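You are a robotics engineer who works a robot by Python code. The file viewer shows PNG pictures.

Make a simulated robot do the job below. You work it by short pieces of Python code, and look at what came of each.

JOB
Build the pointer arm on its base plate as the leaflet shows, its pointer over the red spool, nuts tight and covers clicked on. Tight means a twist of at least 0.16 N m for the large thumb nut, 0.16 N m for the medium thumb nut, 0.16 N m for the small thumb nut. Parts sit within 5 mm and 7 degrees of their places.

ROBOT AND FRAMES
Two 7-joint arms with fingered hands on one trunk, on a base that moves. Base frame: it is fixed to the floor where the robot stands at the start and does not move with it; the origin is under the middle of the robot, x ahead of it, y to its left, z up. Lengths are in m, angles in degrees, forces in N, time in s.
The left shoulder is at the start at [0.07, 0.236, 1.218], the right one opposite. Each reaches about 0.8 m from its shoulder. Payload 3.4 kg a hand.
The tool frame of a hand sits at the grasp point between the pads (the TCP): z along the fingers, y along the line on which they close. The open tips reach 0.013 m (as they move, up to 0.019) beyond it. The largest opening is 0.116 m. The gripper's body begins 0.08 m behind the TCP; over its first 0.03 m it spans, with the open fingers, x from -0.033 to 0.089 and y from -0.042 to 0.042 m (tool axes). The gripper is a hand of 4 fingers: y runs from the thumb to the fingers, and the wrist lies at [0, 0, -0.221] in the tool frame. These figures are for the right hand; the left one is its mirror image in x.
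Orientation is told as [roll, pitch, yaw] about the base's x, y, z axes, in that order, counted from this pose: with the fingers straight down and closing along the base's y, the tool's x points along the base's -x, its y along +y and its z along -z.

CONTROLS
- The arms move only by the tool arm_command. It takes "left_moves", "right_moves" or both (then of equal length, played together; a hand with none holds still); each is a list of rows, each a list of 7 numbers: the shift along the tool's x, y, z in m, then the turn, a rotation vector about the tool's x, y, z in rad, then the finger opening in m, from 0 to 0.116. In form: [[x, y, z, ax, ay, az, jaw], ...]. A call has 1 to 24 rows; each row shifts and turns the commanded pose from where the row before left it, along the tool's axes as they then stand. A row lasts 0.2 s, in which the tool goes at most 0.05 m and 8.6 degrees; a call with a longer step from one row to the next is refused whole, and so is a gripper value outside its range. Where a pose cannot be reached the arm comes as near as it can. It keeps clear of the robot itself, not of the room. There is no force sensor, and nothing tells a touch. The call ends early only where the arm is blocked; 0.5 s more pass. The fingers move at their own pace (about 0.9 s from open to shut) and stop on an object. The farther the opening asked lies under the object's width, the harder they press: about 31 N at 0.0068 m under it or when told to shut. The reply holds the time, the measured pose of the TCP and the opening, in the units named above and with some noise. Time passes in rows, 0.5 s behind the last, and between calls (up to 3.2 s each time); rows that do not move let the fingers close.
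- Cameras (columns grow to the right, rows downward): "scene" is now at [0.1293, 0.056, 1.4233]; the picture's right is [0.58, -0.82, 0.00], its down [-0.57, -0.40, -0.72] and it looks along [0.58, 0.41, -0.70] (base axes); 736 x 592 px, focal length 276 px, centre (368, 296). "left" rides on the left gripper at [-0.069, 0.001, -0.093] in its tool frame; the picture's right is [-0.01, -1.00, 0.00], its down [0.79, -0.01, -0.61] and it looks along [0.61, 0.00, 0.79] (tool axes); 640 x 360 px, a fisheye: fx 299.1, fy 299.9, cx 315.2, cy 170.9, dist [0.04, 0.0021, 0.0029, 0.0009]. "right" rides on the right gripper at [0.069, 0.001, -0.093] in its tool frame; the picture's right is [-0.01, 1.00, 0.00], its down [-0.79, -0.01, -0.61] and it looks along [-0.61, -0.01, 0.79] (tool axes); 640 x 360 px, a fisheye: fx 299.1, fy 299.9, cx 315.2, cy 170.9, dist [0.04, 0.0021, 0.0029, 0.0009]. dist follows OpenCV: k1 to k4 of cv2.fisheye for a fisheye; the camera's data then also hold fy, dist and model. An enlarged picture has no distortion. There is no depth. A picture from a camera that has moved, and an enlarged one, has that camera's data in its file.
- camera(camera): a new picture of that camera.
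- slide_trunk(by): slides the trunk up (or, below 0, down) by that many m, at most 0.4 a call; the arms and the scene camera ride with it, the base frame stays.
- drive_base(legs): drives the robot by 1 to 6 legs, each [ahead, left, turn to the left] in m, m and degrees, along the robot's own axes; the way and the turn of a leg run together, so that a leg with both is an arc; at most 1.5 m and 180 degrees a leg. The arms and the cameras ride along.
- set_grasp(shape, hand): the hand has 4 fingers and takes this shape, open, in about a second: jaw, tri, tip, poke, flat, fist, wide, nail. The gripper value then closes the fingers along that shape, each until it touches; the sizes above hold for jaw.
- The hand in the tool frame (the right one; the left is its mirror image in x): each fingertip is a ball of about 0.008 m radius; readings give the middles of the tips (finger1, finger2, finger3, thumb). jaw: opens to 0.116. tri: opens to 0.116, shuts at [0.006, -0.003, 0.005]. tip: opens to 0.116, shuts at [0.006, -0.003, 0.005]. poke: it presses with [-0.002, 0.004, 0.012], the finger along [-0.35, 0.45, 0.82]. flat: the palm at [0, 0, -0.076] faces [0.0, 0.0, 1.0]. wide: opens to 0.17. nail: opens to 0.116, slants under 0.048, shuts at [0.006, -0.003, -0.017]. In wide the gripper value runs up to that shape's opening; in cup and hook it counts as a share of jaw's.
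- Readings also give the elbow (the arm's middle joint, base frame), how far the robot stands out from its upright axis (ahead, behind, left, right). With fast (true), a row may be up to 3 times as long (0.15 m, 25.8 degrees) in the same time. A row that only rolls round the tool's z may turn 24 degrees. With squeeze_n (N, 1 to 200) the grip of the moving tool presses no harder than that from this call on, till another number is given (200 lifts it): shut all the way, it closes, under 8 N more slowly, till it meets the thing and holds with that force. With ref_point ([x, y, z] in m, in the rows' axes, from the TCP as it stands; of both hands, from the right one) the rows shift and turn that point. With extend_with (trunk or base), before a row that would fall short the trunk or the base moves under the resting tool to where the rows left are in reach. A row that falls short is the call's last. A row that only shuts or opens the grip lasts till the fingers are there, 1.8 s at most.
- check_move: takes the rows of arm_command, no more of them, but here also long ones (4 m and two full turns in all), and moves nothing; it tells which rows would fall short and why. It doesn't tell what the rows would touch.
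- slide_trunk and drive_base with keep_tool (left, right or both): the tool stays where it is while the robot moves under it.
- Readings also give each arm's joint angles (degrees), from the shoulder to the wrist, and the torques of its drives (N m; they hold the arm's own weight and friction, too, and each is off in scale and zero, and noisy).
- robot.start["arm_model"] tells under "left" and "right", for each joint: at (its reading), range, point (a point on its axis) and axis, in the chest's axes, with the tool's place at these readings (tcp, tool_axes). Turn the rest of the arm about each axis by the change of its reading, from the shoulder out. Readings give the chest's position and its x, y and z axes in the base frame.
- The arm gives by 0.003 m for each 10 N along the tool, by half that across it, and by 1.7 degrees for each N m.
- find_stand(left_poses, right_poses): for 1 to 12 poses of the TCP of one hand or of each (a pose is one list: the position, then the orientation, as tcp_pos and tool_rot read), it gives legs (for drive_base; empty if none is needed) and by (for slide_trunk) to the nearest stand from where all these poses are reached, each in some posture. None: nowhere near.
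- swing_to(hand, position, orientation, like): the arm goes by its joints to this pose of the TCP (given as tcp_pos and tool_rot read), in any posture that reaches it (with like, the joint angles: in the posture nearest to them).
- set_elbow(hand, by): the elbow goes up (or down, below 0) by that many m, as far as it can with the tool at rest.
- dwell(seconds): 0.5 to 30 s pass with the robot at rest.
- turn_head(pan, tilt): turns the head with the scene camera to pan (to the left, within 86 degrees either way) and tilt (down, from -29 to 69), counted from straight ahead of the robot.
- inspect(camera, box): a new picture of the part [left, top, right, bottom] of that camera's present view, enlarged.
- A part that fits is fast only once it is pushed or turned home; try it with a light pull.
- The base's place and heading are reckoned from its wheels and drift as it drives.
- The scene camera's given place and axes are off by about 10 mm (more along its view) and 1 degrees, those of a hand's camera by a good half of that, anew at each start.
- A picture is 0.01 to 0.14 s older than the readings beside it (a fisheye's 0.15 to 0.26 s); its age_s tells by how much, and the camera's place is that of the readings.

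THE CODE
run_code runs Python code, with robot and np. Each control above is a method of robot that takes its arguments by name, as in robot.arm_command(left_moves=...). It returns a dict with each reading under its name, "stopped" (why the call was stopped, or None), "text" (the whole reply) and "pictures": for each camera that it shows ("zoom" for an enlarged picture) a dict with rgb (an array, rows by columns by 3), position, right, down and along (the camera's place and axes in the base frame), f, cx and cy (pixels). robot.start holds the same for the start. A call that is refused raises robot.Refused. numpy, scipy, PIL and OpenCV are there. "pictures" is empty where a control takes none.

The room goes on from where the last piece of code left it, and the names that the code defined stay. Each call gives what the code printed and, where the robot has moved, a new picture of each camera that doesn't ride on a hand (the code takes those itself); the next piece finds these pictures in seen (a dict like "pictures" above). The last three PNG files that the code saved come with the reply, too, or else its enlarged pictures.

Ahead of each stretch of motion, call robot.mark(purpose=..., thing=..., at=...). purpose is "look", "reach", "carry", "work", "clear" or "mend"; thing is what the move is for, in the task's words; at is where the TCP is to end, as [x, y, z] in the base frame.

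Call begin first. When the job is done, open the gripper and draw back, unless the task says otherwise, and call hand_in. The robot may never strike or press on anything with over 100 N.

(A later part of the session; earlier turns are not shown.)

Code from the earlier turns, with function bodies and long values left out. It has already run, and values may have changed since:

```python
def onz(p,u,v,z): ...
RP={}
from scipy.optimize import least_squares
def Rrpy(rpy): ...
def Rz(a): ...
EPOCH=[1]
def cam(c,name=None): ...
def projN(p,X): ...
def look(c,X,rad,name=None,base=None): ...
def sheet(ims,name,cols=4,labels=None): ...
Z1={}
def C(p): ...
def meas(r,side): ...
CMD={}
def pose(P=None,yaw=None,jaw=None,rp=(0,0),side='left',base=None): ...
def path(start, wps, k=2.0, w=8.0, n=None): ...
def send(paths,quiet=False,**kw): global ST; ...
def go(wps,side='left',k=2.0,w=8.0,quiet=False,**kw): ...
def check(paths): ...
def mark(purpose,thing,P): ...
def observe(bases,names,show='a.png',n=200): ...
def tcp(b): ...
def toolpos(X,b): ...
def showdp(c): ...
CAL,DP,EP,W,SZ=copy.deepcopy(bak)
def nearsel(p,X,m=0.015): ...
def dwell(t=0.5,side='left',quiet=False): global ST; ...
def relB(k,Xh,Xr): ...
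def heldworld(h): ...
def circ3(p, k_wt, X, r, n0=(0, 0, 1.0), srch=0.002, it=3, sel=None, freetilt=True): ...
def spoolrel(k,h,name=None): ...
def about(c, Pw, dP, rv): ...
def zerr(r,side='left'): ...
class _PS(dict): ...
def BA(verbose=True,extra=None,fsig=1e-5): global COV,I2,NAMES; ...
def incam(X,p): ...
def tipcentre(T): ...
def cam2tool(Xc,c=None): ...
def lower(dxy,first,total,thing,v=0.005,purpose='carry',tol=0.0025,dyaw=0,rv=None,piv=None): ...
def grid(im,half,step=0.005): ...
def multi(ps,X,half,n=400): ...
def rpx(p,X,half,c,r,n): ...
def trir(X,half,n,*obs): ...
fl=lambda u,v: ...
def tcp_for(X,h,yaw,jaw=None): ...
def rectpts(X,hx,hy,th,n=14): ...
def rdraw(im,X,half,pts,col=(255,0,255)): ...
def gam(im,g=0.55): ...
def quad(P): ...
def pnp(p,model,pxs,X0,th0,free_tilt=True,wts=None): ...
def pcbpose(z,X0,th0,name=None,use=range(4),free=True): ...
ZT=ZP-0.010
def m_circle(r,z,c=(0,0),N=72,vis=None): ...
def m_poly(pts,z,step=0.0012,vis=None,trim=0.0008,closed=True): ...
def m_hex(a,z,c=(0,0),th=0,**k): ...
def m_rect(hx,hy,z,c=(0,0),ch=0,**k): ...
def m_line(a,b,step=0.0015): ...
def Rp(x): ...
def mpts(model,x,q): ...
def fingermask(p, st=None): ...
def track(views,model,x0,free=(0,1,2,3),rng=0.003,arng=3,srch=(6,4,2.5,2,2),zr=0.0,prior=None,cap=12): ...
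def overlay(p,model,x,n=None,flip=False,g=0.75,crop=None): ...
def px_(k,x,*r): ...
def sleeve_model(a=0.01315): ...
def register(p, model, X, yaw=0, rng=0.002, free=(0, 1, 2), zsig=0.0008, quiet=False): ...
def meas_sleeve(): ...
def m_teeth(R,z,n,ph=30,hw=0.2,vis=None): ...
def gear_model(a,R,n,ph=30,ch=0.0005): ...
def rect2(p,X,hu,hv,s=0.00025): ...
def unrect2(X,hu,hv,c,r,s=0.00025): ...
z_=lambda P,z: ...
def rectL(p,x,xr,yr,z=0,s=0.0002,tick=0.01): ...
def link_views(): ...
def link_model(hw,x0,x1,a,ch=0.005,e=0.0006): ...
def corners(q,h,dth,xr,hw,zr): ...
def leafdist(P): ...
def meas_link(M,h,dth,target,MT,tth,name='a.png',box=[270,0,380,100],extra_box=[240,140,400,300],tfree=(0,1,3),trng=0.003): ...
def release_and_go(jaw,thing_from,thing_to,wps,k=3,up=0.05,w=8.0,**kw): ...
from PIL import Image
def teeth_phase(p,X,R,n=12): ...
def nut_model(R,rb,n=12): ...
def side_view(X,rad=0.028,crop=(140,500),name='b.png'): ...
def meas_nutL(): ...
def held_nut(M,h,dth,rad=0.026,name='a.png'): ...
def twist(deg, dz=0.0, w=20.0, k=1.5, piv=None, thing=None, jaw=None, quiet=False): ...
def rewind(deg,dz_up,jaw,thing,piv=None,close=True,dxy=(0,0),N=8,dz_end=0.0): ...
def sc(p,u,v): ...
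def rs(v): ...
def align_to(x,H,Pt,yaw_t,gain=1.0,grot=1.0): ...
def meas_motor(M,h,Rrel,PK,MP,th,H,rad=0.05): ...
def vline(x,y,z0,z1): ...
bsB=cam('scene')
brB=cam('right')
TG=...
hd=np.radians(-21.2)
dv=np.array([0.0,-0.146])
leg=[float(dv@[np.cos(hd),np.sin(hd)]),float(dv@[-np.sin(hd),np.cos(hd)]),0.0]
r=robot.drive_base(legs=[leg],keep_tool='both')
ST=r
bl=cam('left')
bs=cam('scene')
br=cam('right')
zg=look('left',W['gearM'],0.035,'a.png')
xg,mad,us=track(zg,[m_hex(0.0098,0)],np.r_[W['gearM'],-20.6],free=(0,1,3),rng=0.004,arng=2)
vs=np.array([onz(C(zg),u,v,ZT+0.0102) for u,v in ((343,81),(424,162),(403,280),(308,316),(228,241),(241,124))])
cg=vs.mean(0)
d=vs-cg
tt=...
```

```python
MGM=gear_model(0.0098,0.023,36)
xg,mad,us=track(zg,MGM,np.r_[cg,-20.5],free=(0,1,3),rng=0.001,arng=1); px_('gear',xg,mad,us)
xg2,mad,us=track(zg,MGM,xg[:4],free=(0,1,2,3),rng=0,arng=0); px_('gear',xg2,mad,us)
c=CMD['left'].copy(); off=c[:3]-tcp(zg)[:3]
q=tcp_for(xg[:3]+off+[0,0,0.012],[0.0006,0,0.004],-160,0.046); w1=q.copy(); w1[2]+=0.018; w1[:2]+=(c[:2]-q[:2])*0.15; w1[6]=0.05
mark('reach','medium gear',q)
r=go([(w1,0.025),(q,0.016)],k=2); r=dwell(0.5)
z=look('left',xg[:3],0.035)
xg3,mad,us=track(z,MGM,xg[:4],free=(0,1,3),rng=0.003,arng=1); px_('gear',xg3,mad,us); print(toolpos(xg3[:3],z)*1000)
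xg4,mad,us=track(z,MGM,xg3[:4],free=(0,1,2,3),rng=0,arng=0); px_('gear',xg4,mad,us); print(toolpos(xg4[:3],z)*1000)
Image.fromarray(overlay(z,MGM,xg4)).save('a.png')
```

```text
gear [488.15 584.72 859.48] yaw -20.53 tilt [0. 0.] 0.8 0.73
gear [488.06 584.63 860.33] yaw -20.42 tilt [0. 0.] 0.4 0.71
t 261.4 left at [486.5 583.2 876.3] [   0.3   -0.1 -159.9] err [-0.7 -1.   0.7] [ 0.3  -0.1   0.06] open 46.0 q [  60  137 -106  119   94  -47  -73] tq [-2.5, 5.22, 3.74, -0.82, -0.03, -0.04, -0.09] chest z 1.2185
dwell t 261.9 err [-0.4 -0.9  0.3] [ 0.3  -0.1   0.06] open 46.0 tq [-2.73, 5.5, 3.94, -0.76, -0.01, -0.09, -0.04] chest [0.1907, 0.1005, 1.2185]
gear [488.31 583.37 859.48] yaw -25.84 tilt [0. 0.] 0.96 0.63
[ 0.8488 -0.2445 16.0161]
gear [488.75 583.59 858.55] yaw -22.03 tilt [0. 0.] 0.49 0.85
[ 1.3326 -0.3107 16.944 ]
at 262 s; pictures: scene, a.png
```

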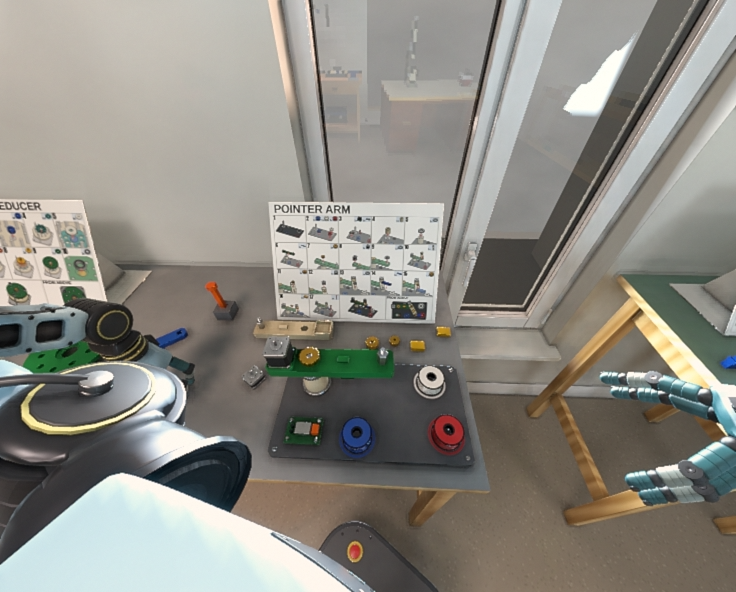

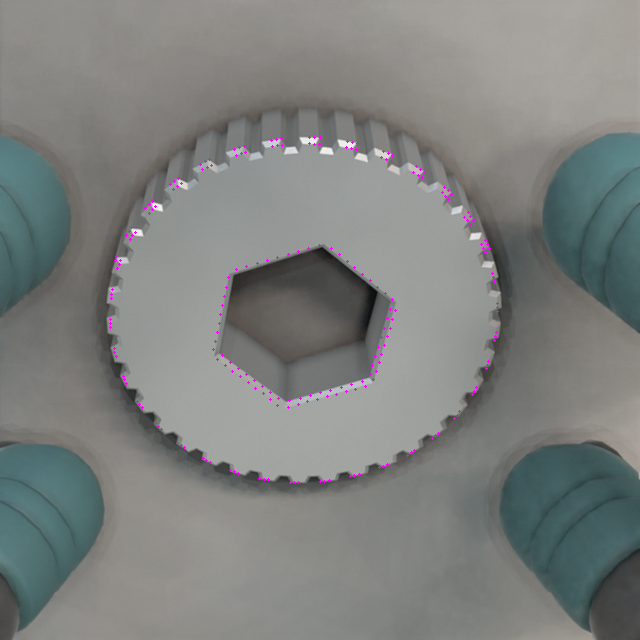

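```python
res=[]
for a in (0.0095,0.0097,0.0099):
  for R in (0.0226,0.0229,0.0232):
    for ch in (0.0004,0.0006):
        M=gear_model(a,R,36,ch=ch); x,mad,us=track(z,M,np.r_[xg3[:3],-20.5],free=(0,1,2,3),rng=0,arng=0,srch=(4,2.5,2,2),prior=[0.002,0.002,0.001,0.5,1,1]); res.append((mad/us,a,R,ch,x,us))
res.sort(key=lambda t:t[0])
for t in res[:5]: print(np.round(t[0],2),t[1:4],np.round(t[4][:3]*1000,1),np.round(t[4][3],2),t[5],toolpos(t[4][:3],z)*1000)
_,a,R,ch,xg4,_=res[0]; MGM=gear_model(a,R,36,ch=ch)
Image.fromarray(overlay(z,MGM,xg4,crop=1.2,n=900)).save('a.png')
```

```text
0.33 (0.0097, 0.0232, 0.0004) [488.2 583.4 858.9] -20.49 0.8097345132743363 [ 0.7713 -0.296  16.5553]
0.37 (0.0099, 0.0232, 0.0004) [488.2 583.4 858.9] -20.44 0.7510917030567685 [ 0.777  -0.2824 16.5993]
0.48 (0.0095, 0.0226, 0.0006) [487.5 583.1 861. ] -20.5 0.9336283185840708 [-0.0254 -0.2419 14.4729]
0.48 (0.0097, 0.0232, 0.0006) [489.1 583.8 858. ] -20.51 0.9513274336283186 [ 1.7515 -0.3441 17.4964]
0.52 (0.0097, 0.0229, 0.0006) [488.3 583.4 859.4] -20.61 0.9070796460176991 [ 0.8848 -0.304  16.0692]
at 262 s; pictures: a.png
```

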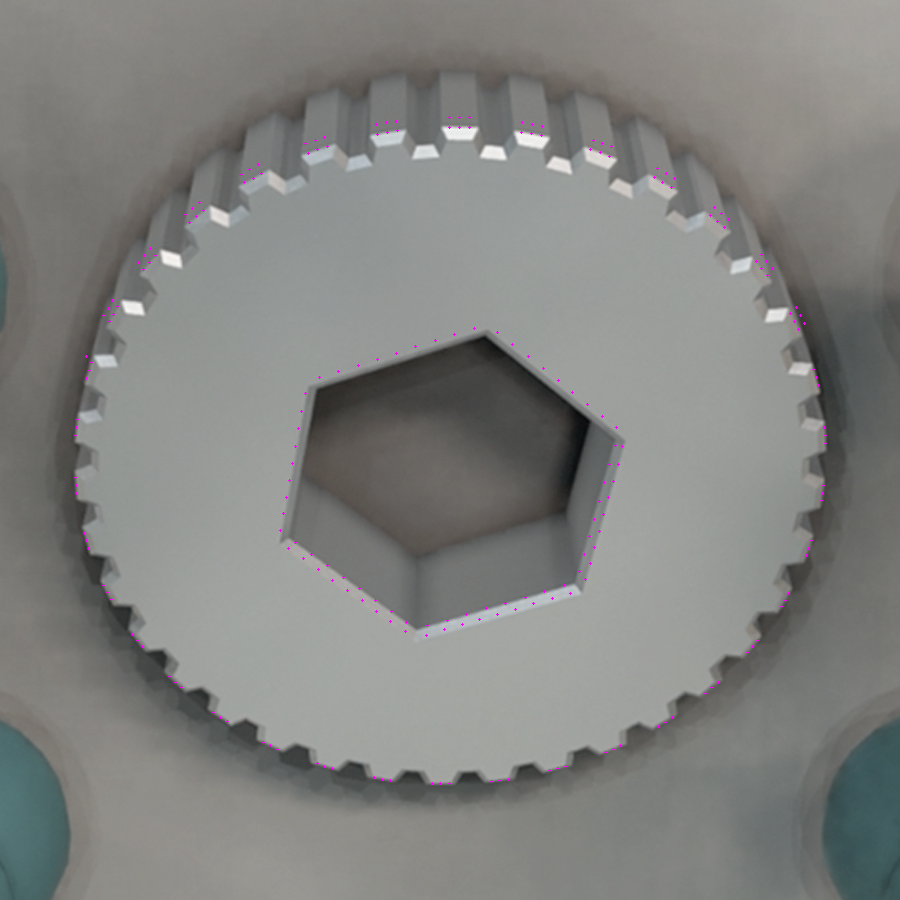

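```python
MGM=gear_model(0.0097,0.023,36,ch=0.0005)
c=CMD['left'].copy(); R=Rrpy(c[3:6])
q=c.copy(); q[:3]=c[:3]+R@np.array([0.0003,-0.0002,0.0162-0.0042]); q[6]=0.040
P=path(c,[(q,0.008)],k=1.5); q2=q.copy(); q2[6]=0
mark('reach','medium gear',q)
r=send({'left':np.vstack([P,[q,q2,q2]])},squeeze_n=12); r=dwell(0.5)
z=look('left',xg4[:3],0.035)
xg5,mad,us=track(z,MGM,np.r_[xg4[:3],-20.5],free=(0,1,2,3),rng=0.002,arng=1,prior=[0.003,0.003,0.002,1,1,1]); px_('gear',xg5,mad,us); hG=toolpos(xg5[:3],z); dG=xg5[3]-tcp(z)[5]; print(hG*1000,dG,r['left_fingertips'])
Image.fromarray(overlay(z,MGM,xg5,crop=1.4,n=900)).save('a.png')
```

```text
t 265.1 left at [486.9 583.4 864.2] [   0.3   -0.1 -159.8] err [-0.5 -1.1  0.6] [ 0.3  -0.1   0.16] open 28.2 q [  60  135 -108  118   93  -45  -72] tq [-2.85, 6.11, 4.39, -0.4, -0.1, -0.05, -0.05] chest z 1.2185
dwell t 265.6 err [-0.6 -1.1  0.7] [ 0.3  -0.1   0.06] open 28.2 tq [-2.37, 5.85, 4.04, -0.7, 0.0, -0.08, -0.08] chest [0.1908, 0.1006, 1.2185]
gear [487.66 582.39 860.28] yaw -17.33 tilt [0. 0.] 0.48 0.67
[-0.0523  0.0557  3.7046] 142.6581657407541 [[-0.0191, 0.0192, 0.005], [0.0186, 0.0198, 0.0043], [0.0182, -0.0192, 0.0031], [-0.02, -0.0203, 0.0035]]
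at 266 s; pictures: scene, a.png
```

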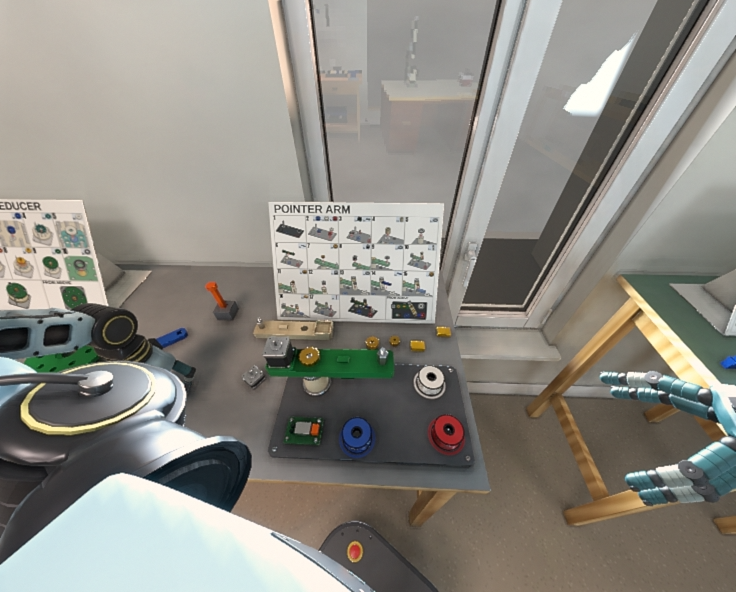

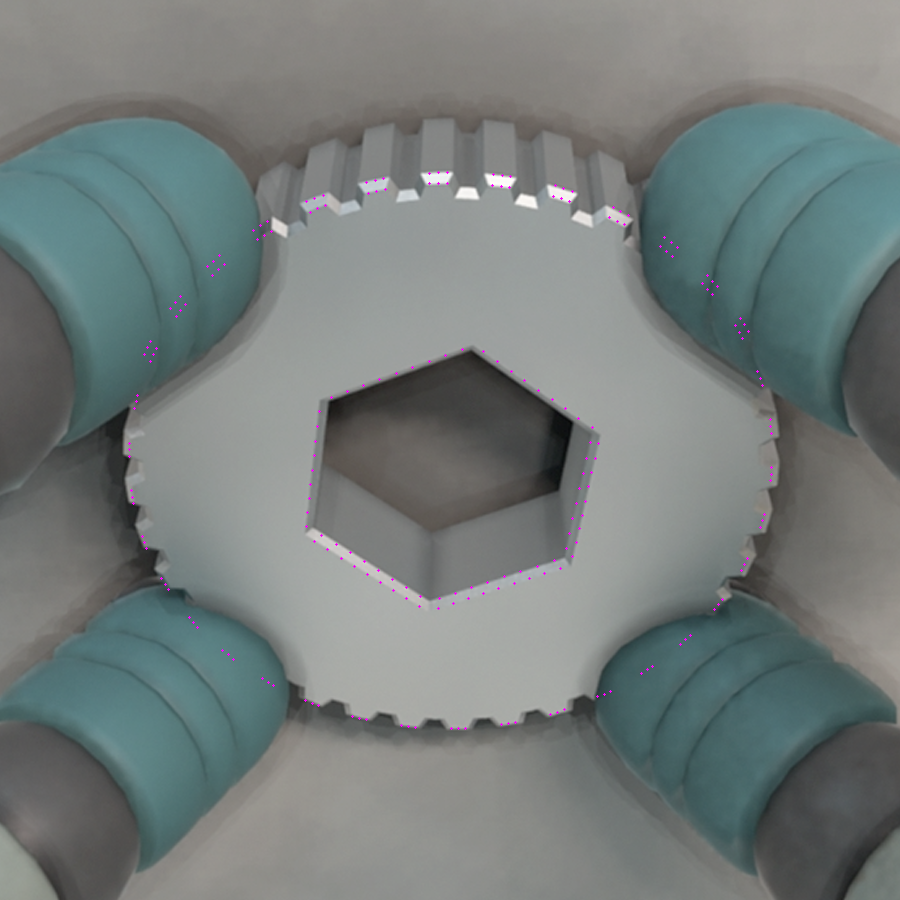

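```python
MGS=[m_hex(0.009,-0.027,th=30,vis='out'),m_hex(0.009,-0.001,th=30,vis='outch'),m_hex(0.008,0,th=30)]
bs=cam('scene'); br=cam('right'); Xs=np.array([0.6195,0.157,0.9817])
zst=look('scene',Xs-[0,0,0.008],0.028,base=bs); zsr=look('right',Xs-[0,0,0.008],0.028,base=br)
xs,mad,us=track([zst,Z1[('gstud','SB')]],MGS,np.r_[Xs,-75.8],free=(0,1,2,3),rng=0.001,arng=1); px_('stud',xs,mad,us)
xs,mad,us=track([zst,Z1[('gstud','SB')],Z1[('gstud','RB')],zsr],MGS,xs[:4],free=(0,1,2,3),rng=0,arng=0); px_('stud',xs,mad,us)
sheet([overlay(zst,MGS,xs,crop=1.6,n=500),overlay(zsr,MGS+[m_circle(0.004,0.0125)],xs,crop=1.6,n=500,flip=True)],'b.png',2)
W['gstud']=xs[:3].copy(); THS=xs[3]
c=CMD['left'].copy(); yaw=THS-30+60-dG; print('yaw',yaw)
qh=tcp_for(W['gstud']+[0,0,0.0145],hG,yaw,0.0)
w0=c.copy(); w0[2]+=0.012
pth=path(c,[(w0,0.012),(pose([0.497,0.575,0.93],-162),0.04),(pose([0.585,0.48,1.025],-170),0.047),(pose([0.635,0.33,1.055],-180),0.047),(pose(qh[:3]+[0.002,0.006,0.045],yaw),0.045),(pose(qh[:3]+[0,0,0.02],yaw),0.02),(qh,0.012)],2.5)
print(len(pth)); print(np.round(pth[:,:3]*1000)); check({'left':pth})
```

```text
stud [620.13 157.31 981.61] yaw -75.83 tilt [0. 0.] 0.53 0.76
stud [620.12 157.32 981.59] yaw -75.80 tilt [0. 0.] 0.71 0.72
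yaw -188.46027373885448
19
[[ 487.  584.  866.]
 [ 489.  583.  878.]
 [ 494.  578.  903.]
 [ 507.  564.  935.]
 [ 528.  541.  964.]
 [ 553.  514.  991.]
 [ 576.  485. 1014.]
 [ 594.  449. 1030.]
 [ 609.  407. 1040.]
 [ 623.  365. 1048.]
 [ 630.  322. 1052.]
 [ 631.  279. 1052.]
 [ 628.  236. 1049.]
 [ 625.  196. 1046.]
 [ 622.  169. 1036.]
 [ 621.  159. 1022.]
 [ 620.  157. 1009.]
 [ 620.  157. 1002.]
 [ 620.  157. 1000.]]
check 19 rows: every row is in reach
left fingertips at the last pose, as now bent (base frame): [[0.595, 0.137, 0.999], [0.633, 0.131, 0.999], [0.639, 0.17, 0.999], [0.601, 0.177, 1.0]]
at 266 s; pictures: scene, b.png
```

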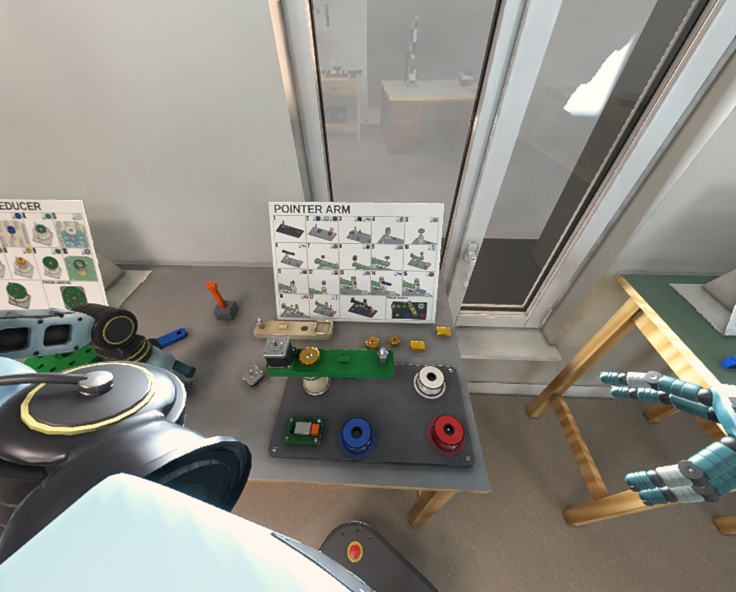

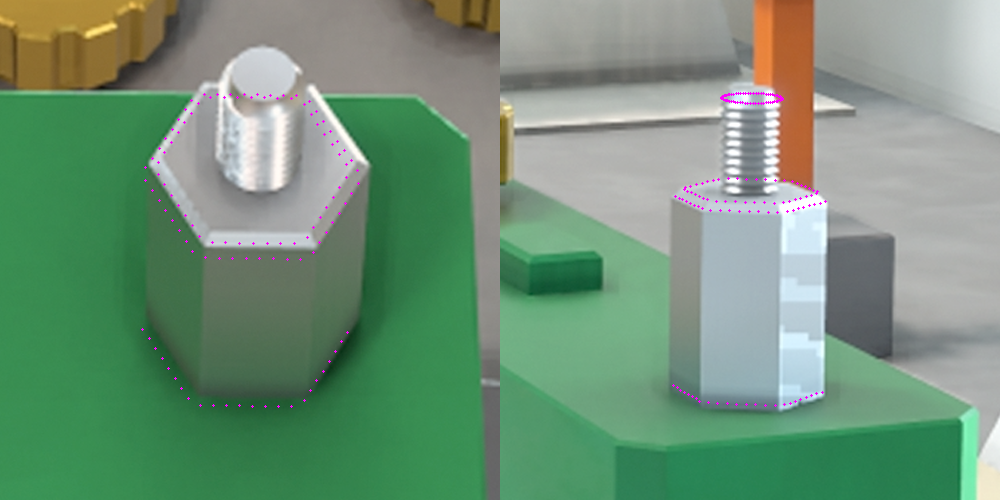

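```python
mark('carry','medium gear',qh)
r=send({'left':pth}); r=dwell(0.5)
def meas_on_stud(M,h,dth,Xs,ths,MS,R=0.03,zt=0.0138):
    m=tcp(cam('left')); Xh=m[:3]+Rrpy(m[3:6])@h; z=look('left',Xh,R)
    x,mad,us=track(z,M,np.r_[Xh,m[5]+dth],free=range(6),rng=0.001,arng=1,prior=[0.002,0.002,0.001,2,1.5,1.5]); px_('held',x,mad,us); print('in tool',toolpos(x[:3],z)*1000,x[3]-m[5])
    z2=look('left',Xs+[0,0,0.008],0.014); return x,z,z2
x,z,z2=meas_on_stud(MGM,hG,dG,W['gstud'],THS,MGS)
sheet([overlay(z,MGM,x),overlay(z2,MGS[1:]+[m_circle(0.003,0.014)],np.r_[W['gstud'],THS,0,0])],'a.png',2)
zr_=side_view(W['gstud']+[0,0,0.004],0.03,(100,540))
```

```text
t 269.9 left at [ 619.5  156.3 1003.4] [   0.4    0.  -188.4] err [-0.7 -1.1  3.6] [0.4  0.   0.02] open 24.1 q [  66   60  -62  128   84 -102  -14] tq [8.27, 2.68, 5.36, 0.89, 0.0, 0.01, -0.06] chest z 1.217
dwell t 270.4 err [-0.7 -1.   3.6] [0.4  0.   0.02] open 24.1 tq [9.27, 2.49, 5.14, 0.79, 0.0, -0.06, -0.09] chest [0.193, 0.0997, 1.217]
held [618.4  155.51 997.79] yaw -50.86 tilt [ 2.46 -1.47] 0.45 0.2
in tool [-1.0134  1.2301  4.3634] 137.58046243277764
at 270 s; pictures: scene, a.png, b.png
```

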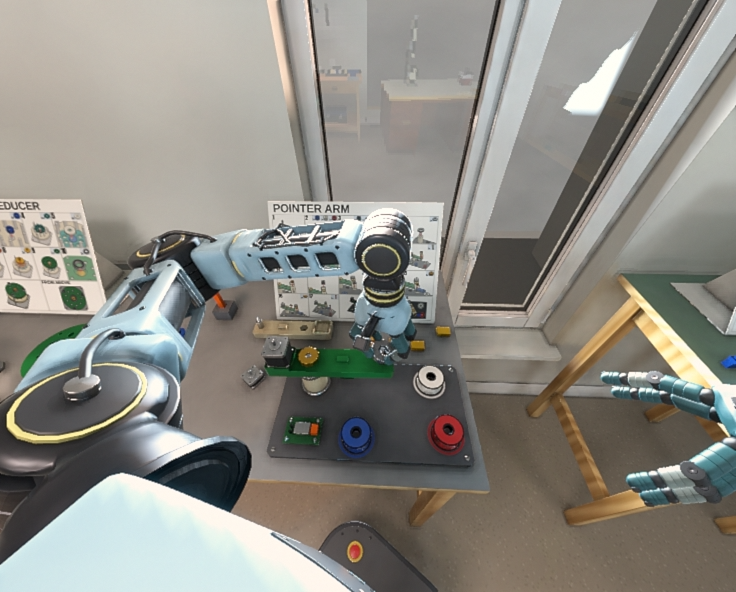

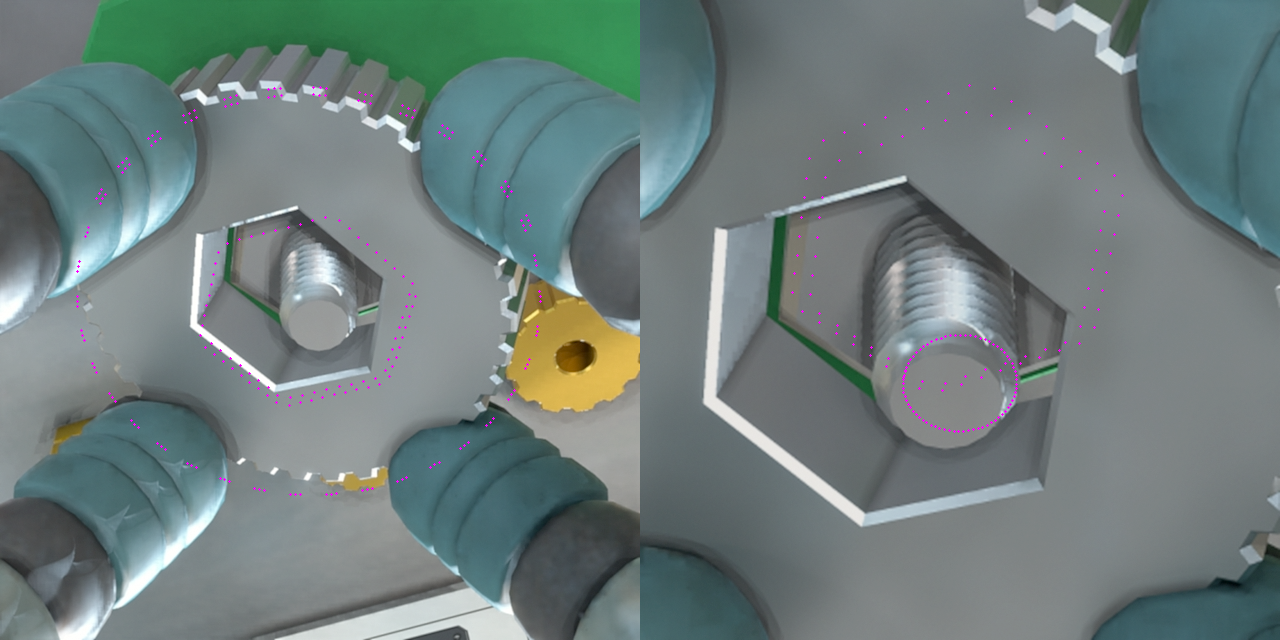

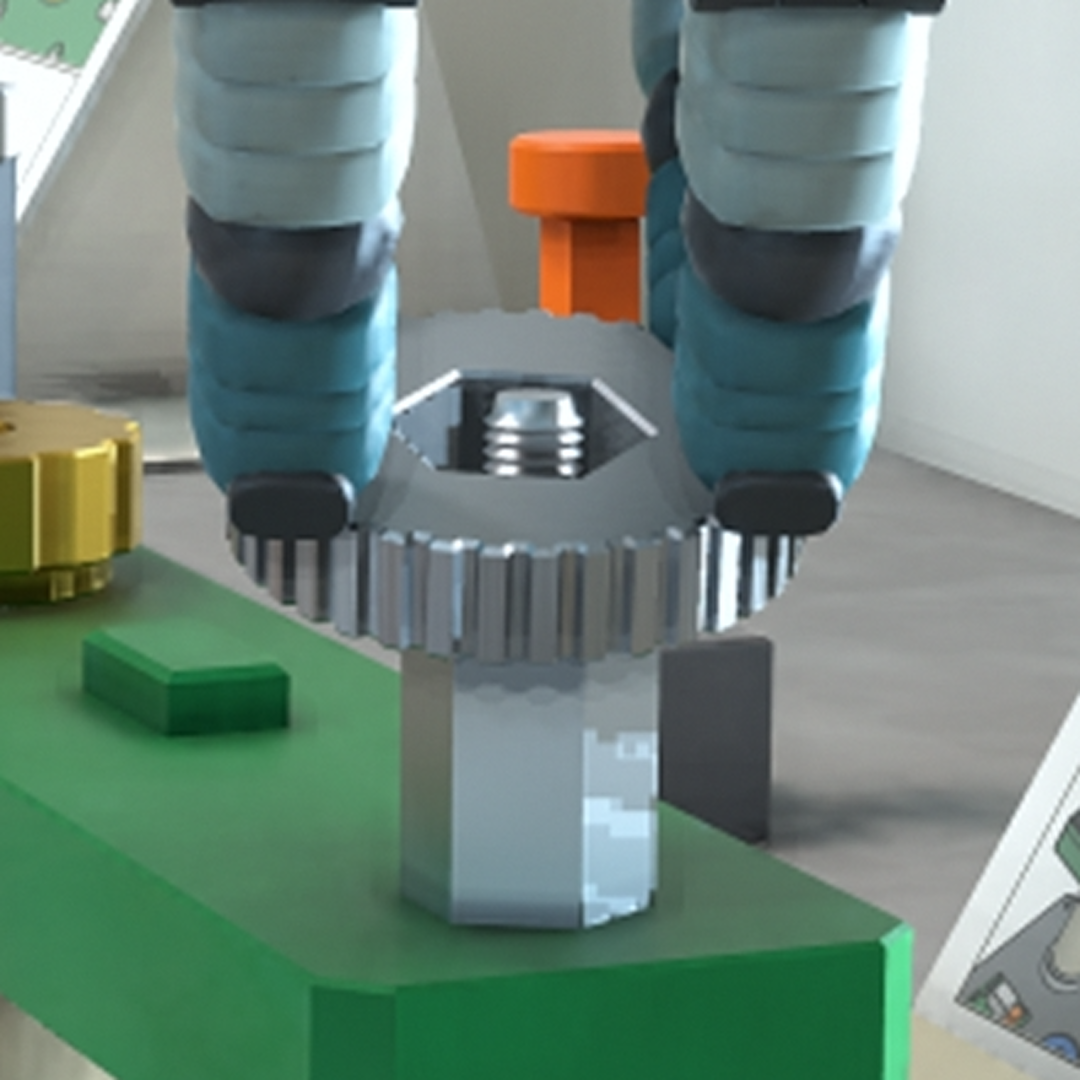

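```python
m=tcp(z); q=C(z)
def hexv(a,zz=0): t=np.radians(30+60*np.arange(6)); return np.c_[np.cos(t),np.sin(t),0*t]*a/np.cos(np.pi/6)+[0,0,zz]
pxs=np.array([(298,207),(384,277),(371,373),(273,392),(190,326),(196,234)],float)
def pose_from(p,pm,pxs,x0):
    q=C(p)
    def rs(v): y=np.r_[v[:3]/1000,v[3:]]; return (projN(q,pm@Rp(y).T+y[:3])-pxs).ravel()
    so=least_squares(rs,np.r_[x0[:3]*1000,x0[3:]]); return np.r_[so.x[:3]/1000,so.x[3:]],np.abs(so.fun).mean()
x0=np.r_[x[:3],-46,12,0]; pm=hexv(0.0097); a=projN(q,pm@Rp(x0).T+x0[:3]); idx=[np.argmin(np.linalg.norm(a-p_,axis=1)) for p_ in pxs]; print(idx)
x1,e=pose_from(z,pm[idx],pxs,x0); px_('pnp',x1,e)
x2,mad,us=track(z,MGM,x1,free=range(6),rng=0,arng=0); px_('left',x2,mad,us); print(toolpos(x2[:3],z)*1000,x2[3]-m[5])
MGMr=MGM+[m_teeth(0.023,-0.0095,36,30,vis='out')]
x3,mad,us=track(zr_,MGMr,x2,free=(0,2,4,5),rng=0.002,arng=0,zr=0.002,prior=[0.003,0.003,0.003,1,3,3]); px_('right',x3,mad,us)
xsr,mad,us=track(zr_,[m_hex(0.009,-0.027,th=30,vis='out'),m_circle(0.003,0.014,N=24)]+[vline(*p_[:2],-0.026,-0.008) for p_ in hexv(0.009)@Rz(np.pi/6).T if p_[0]>-0.006],np.r_[W['gstud'],THS],free=(0,2),rng=0.002,arng=0,zr=0.001); px_('stud right',xsr,mad,us)
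MT=[m_circle(0.003,0.014,N=36)]
xsl,mad,us=track(z2,MT,np.r_[W['gstud'],THS],free=(0,1),rng=0.003,arng=0); px_('tip left',xsl,mad,us)
sheet([overlay(z,MGM,x2),overlay(z2,MGS[1:]+MT,xsl),overlay(zr_,MGMr,x3,crop=1.3,n=640,flip=True)],'a.png',3); print(ST['left_fingertips'])
```

```text
[np.int64(3), np.int64(2), np.int64(1), np.int64(0), np.int64(5), np.int64(4)]
pnp [619.3  153.21 993.63] yaw -44.95 tilt [15.   -2.62] 1.02
left [618.74 153.31 994.52] yaw -44.99 tilt [15.19 -1.8 ] 0.29 0.68
[-0.342   3.3321  7.6545] 143.44731315714444
right [619.   163.18 993.56] yaw -44.99 tilt [15.94 -2.05] 0.37 0.64
stud right [620.17 162.99 981.  ] yaw -75.80 tilt [0. 0.] 0.42 0.8
tip left [621.13 156.47 981.59] yaw -75.80 tilt [0. 0.] 0.38 1.0
[[-0.0196, 0.0189, 0.0048], [0.0196, 0.0176, 0.003], [0.0183, -0.0165, 0.0029], [-0.019, -0.0169, 0.0023]]
at 270 s; pictures: a.png
```

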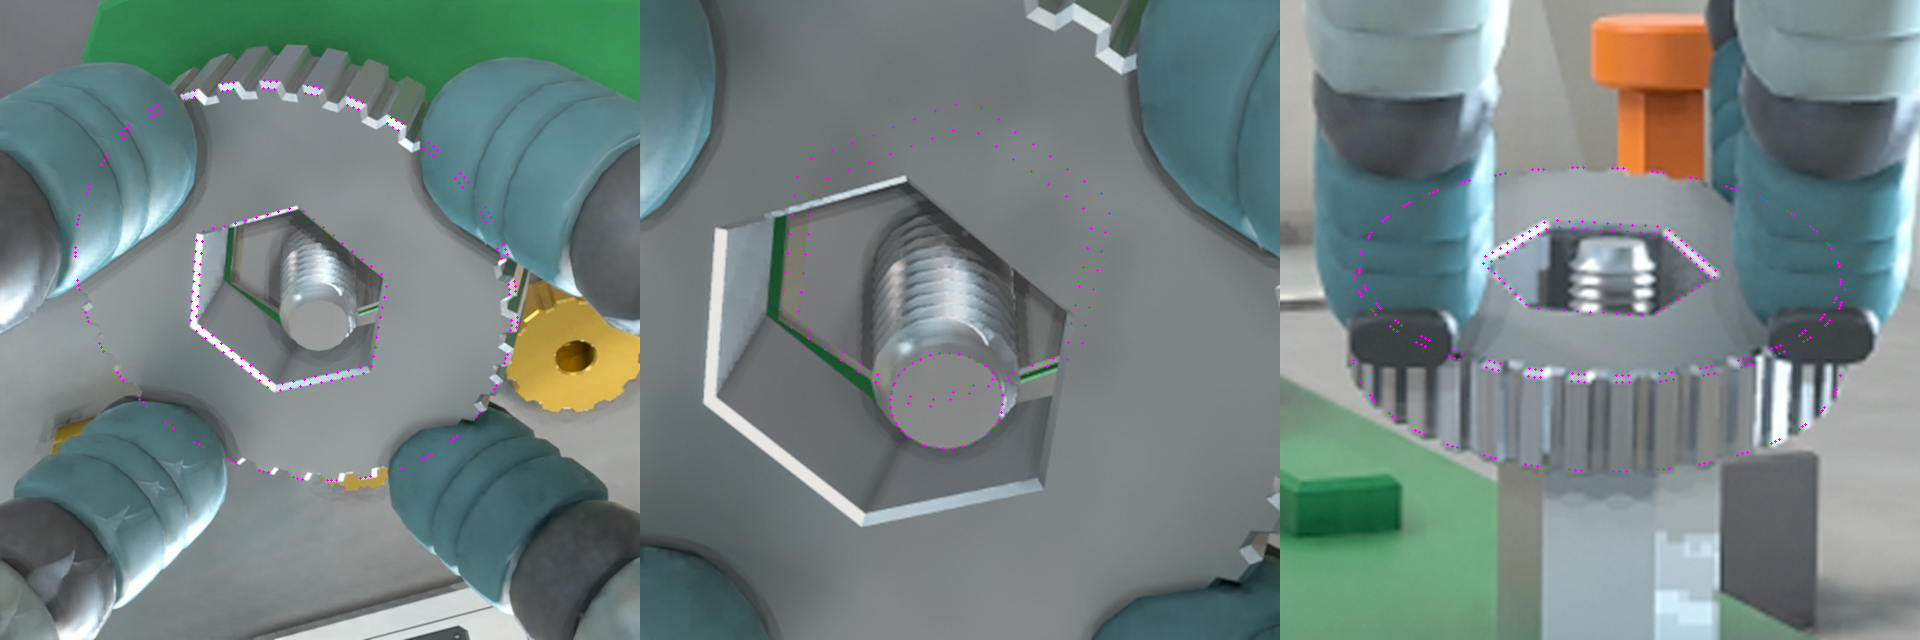

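```python
xm_=x2.copy(); xm_[4]=15.4; xm_[5]=-1.9
Pb,d,rv=align_to(xm_,0.010,np.r_[xsl[:2]-[0.0003,0],0.9816+0.0035],THS+30)
c=CMD['left'].copy(); off=c[:3]-tcp(z)[:3]
N=6; P=[]
for i in range(1,N+1):
    s=0.5-0.5*np.cos(np.pi*i/N); P.append(about(c,Pb+off,d*s*[0.85,0.85,1],rv*s))
P=np.array(P); print(P[-1]); check({'left':P})
mark('carry','medium gear',P[-1])
Rrel=Rrpy(tcp(z)[3:6]).T@Rp(xm_); hG=toolpos(x2[:3],z)
r=send({'left':P}); r=dwell(0.5)
def held(M,h,Rrel,rad,yaw0,rng=0.0015,arng=1.5,prior=None):
    m=tcp(cam('left')); Rt=Rrpy(m[3:6]); Xh=m[:3]+Rt@h; z=look('left',Xh,rad)
    v=least_squares(lambda v:(Rp(np.r_[0,0,0,v])-Rt@Rrel).ravel(),[yaw0,0,0]).x
    x,mad,us=track(z,M,np.r_[Xh,v],free=range(6),rng=rng,arng=arng,prior=prior); px_('held',x,mad,us); print('in tool',toolpos(x[:3],z)*1000,x[3]-m[5]); return x,z
x,z=held(MGM,hG,Rrel,0.03,-45)
z2=look('left',W['gstud']+[0,0,0.008],0.014)
xsl,mad,us=track(z2,MT,np.r_[W['gstud'],THS],free=(0,1),rng=0.003,arng=0); px_('tip left',xsl,mad,us)
Pb,d,rv=align_to(x,0.010,xsl[:3],THS+30)
sheet([overlay(z,MGM,x),overlay(z2,MGS[1:]+MT,xsl)],'a.png',2)
zr_=side_view(W['gstud']+[0,0,0.004],0.03,(100,540))
```

```text
bottom [619.1 156.  984.9] d [1.77 0.51 0.22] rv [-15.39   2.    -1.06]
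[   0.6223    0.1623    0.9992   15.5082    0.427  -189.4698    0.    ]
check 6 rows: every row is in reach
left fingertips at the last pose, as now bent (base frame): [[0.597, 0.143, 1.004], [0.635, 0.139, 1.003], [0.641, 0.17, 0.995], [0.603, 0.178, 0.995]]
t 273.0 left at [ 623.1  162.  1003.3] [  15.9    0.4 -189.3] err [ 0.8 -0.3  4.1] [ 0.39 -0.03  0.13] open 7.2 q [ 59  74 -57 130  92 -83 -25] tq [7.04, 4.06, 4.81, 0.38, 0.02, 0.12, -0.1] chest z 1.217
dwell t 273.5 err [ 0.9 -0.2  4.3] [ 0.39 -0.03  0.13] open 5.9 tq [6.82, 3.31, 4.55, 0.45, -0.04, 0.21, -0.09] chest [0.1911, 0.101, 1.217]
held [619.61 156.9  995.91] yaw -49.21 tilt [-1.15 -0.88] 0.62 0.28
in tool [-1.5388  3.3493  8.4095] 140.10932752482847
tip left [618.22 155.06 981.59] yaw -75.80 tilt [0. 0.] 0.48 0.69
bottom [619.8 156.7 985.9] d [-1.54 -1.65 -4.32] rv [1.12 0.91 3.42]
at 274 s; pictures: scene, a.png, b.png
```

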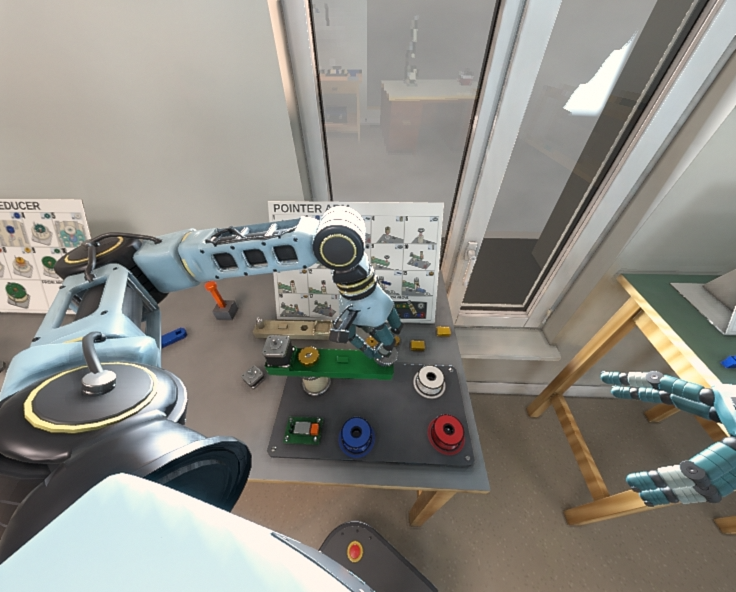

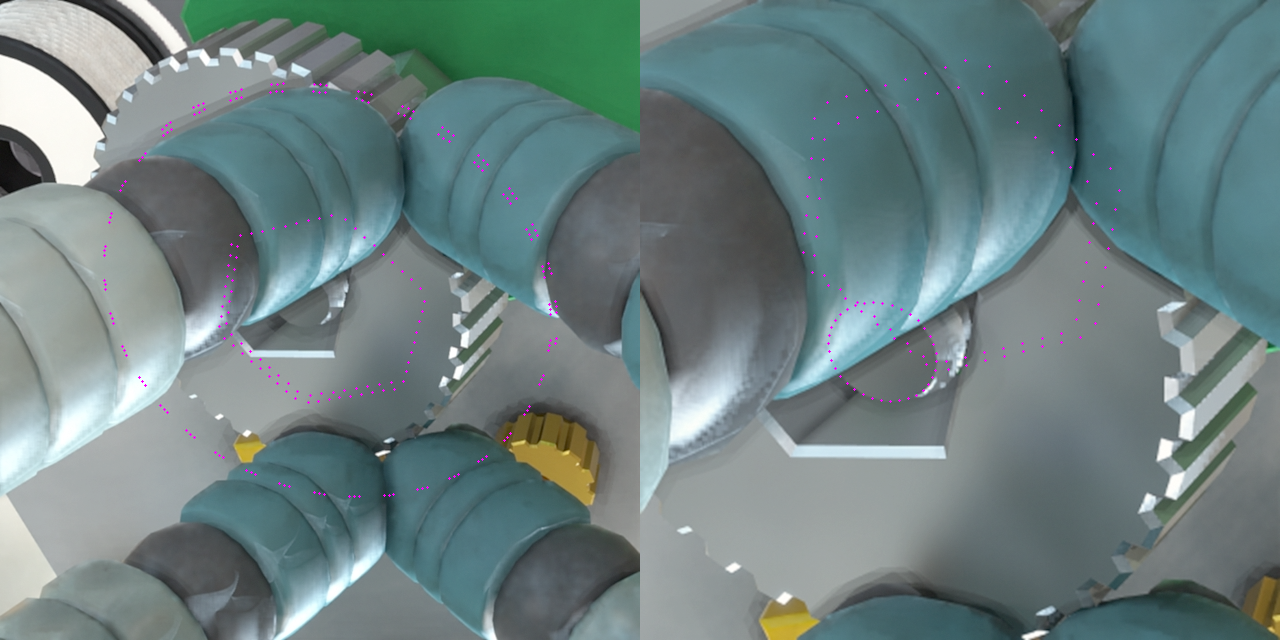

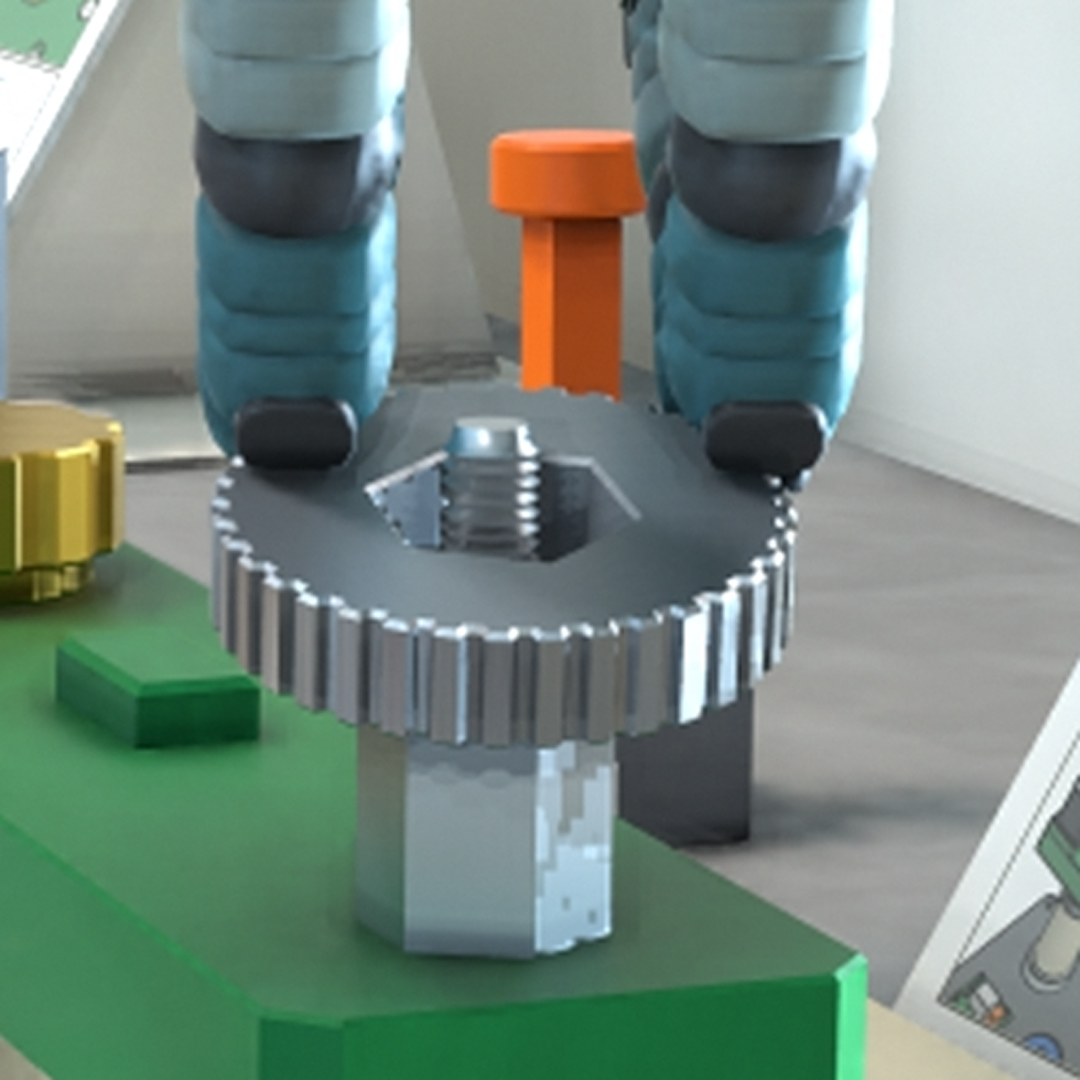

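```python
c=CMD['left'].copy(); w1=c.copy(); w1[2]+=0.006
q=pose([0.6195,0.157,1.012],-189,0.048)
mark('mend','medium gear',q)
r=go([(w1,0.006),(q,0.01)],k=1.5,w=5); r=dwell(0.5)
z=look('left',W['gstud']+[0,0,0.008],0.032,'a.png')
zr_=side_view(W['gstud']+[0,0,0.004],0.03,(100,540))
zs=look('scene',W['gstud']+[0,0,0.004],0.035,'c.png')
```

```text
t 275.2 left at [ 621.   156.9 1015.3] [   0.3    0.1 -188.8] err [ 1.5 -0.1  3.3] [0.3  0.1  0.16] open 47.8 q [  67   60  -61  128   86 -104  -14] tq [9.31, 2.09, 4.77, 0.29, -0.07, -0.08, -0.03] chest z 1.217
dwell t 275.7 err [ 1.6 -0.3  3.2] [0.3  0.   0.16] open 48.2 tq [8.63, 2.52, 4.87, 0.37, 0.02, -0.04, -0.06] chest [0.1916, 0.1005, 1.217]
at 276 s; pictures: scene, a.png, b.png, c.png
```

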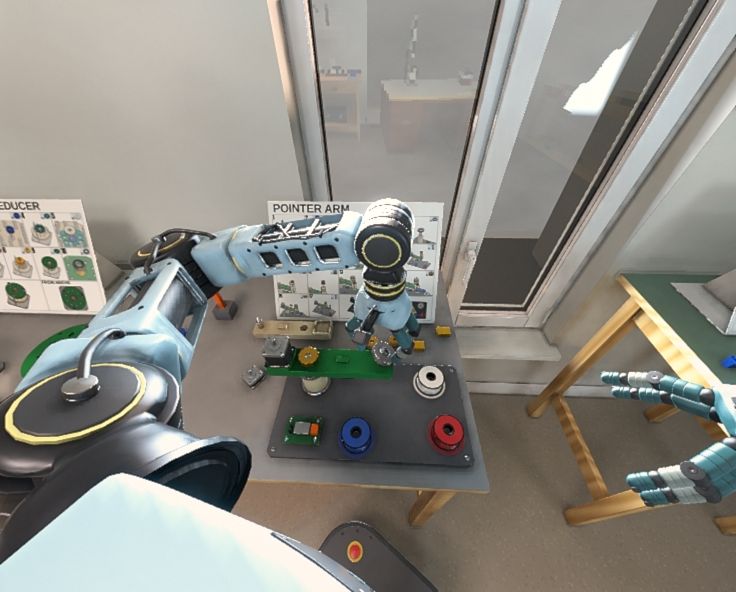

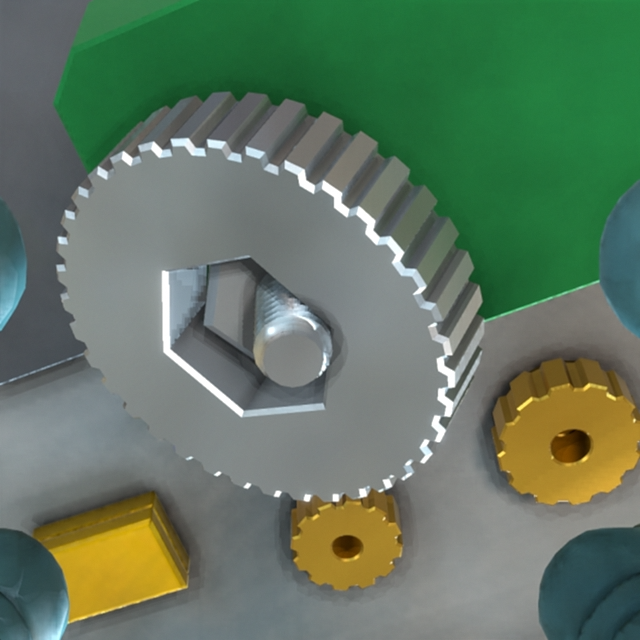

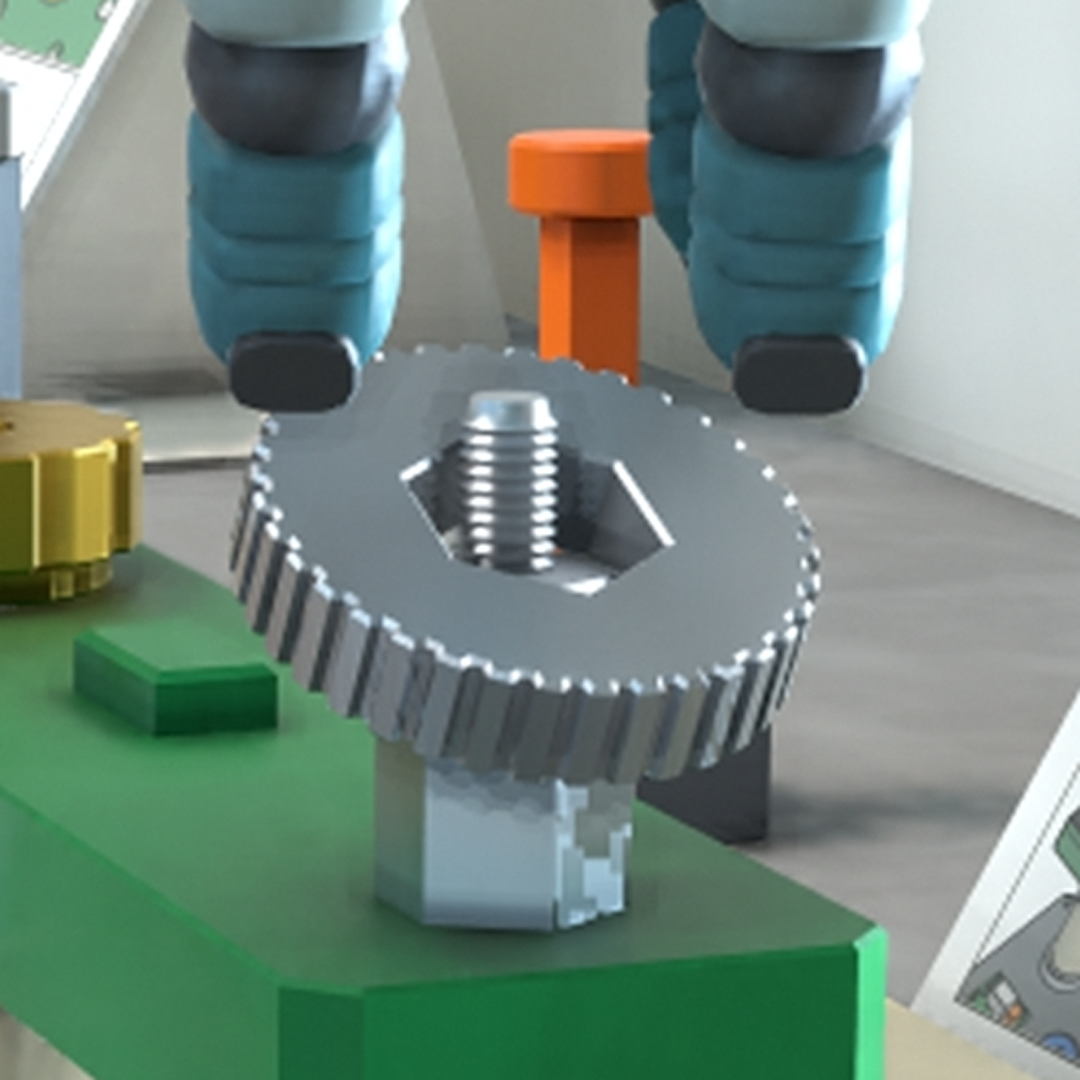

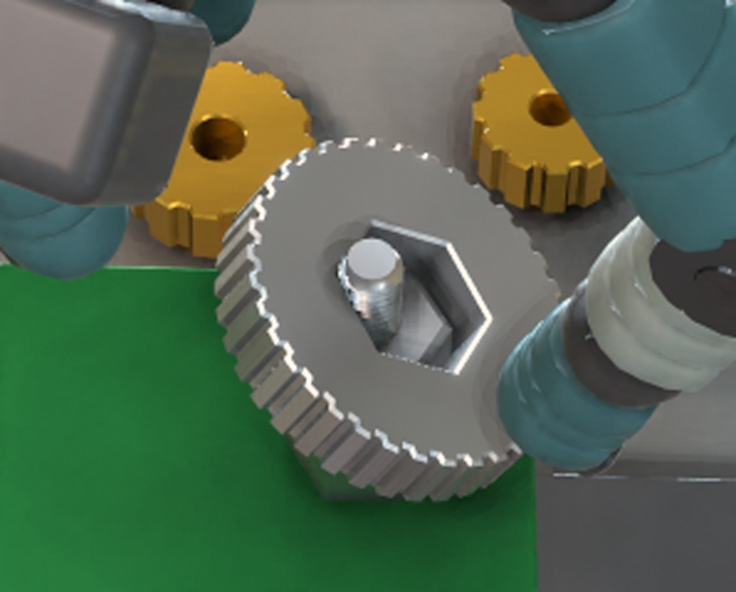

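```python
pxs=np.array([(251,255),(326,410),(243,417),(163,346),(162,271)],float)
x0=np.r_[0.622,0.152,0.989,-54,24,13]; a=projN(C(z),pm@Rp(x0).T+x0[:3]); idx=[np.argmin(np.linalg.norm(a-p_,axis=1)) for p_ in pxs]; print(idx)
x1,e=pose_from(z,pm[idx],pxs,x0); px_('pnp',x1,e)
x2,mad,us=track(z,MGM,x1,free=range(6),rng=0,arng=0); px_('left',x2,mad,us); print(toolpos(x2[:3],z)*1000)
x3,mad,us=track(zr_,MGMr,x2,free=(0,2,3,4,5),rng=0.002,arng=0,zr=0.002,prior=[0.003,0.003,0.003,1,3,3]); px_('right',x3,mad,us)
x4,mad,us=track(zs,MGM,x2,free=(0,1,3,4,5),rng=0.003,arng=0,prior=[0.003,0.003,0.003,1,3,3]); px_('scene',x4,mad,us)
z2=look('left',W['gstud']+[0,0,0.008],0.014)
xsl,mad,us=track(z2,MT,np.r_[W['gstud']-[0.002,0,0],THS],free=(0,1),rng=0.003,arng=0); px_('tip left',xsl,mad,us)
n=Rp(x2)[:,2]; print('normal',n,np.degrees(np.arccos(n[2])),np.degrees(np.arctan2(n[1],n[0]))); print(CMD['left'][:3]-tcp(z)[:3])
sheet([overlay(z,MGM,x2),overlay(z2,MGS[1:]+MT,xsl),overlay(zr_,MGMr,x3,crop=1.3,n=640,flip=True)],'a.png',3)
```

```text
[np.int64(3), np.int64(1), np.int64(0), np.int64(5), np.int64(4)]
pnp [618.98 150.18 991.16] yaw -43.30 tilt [26.57  9.45] 1.13
left [619.95 149.79 989.28] yaw -42.67 tilt [25.83  7.75] 0.28 0.98
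[ 0.8646  5.9794 26.4943]
right [618.42 151.8  988.63] yaw -43.16 tilt [26.03  7.71] 0.29 0.94
scene [619.52 150.99 989.28] yaw -42.60 tilt [25.84  7.95] 0.33 0.91
tip left [619.59 154.94 981.59] yaw -75.80 tilt [0. 0.] 0.2 0.89
normal [ 0.1213 -0.4356  0.8919] 26.88530659039529 -74.43692575430482
[-0.0006  0.001  -0.0037]
at 276 s; pictures: a.png
```

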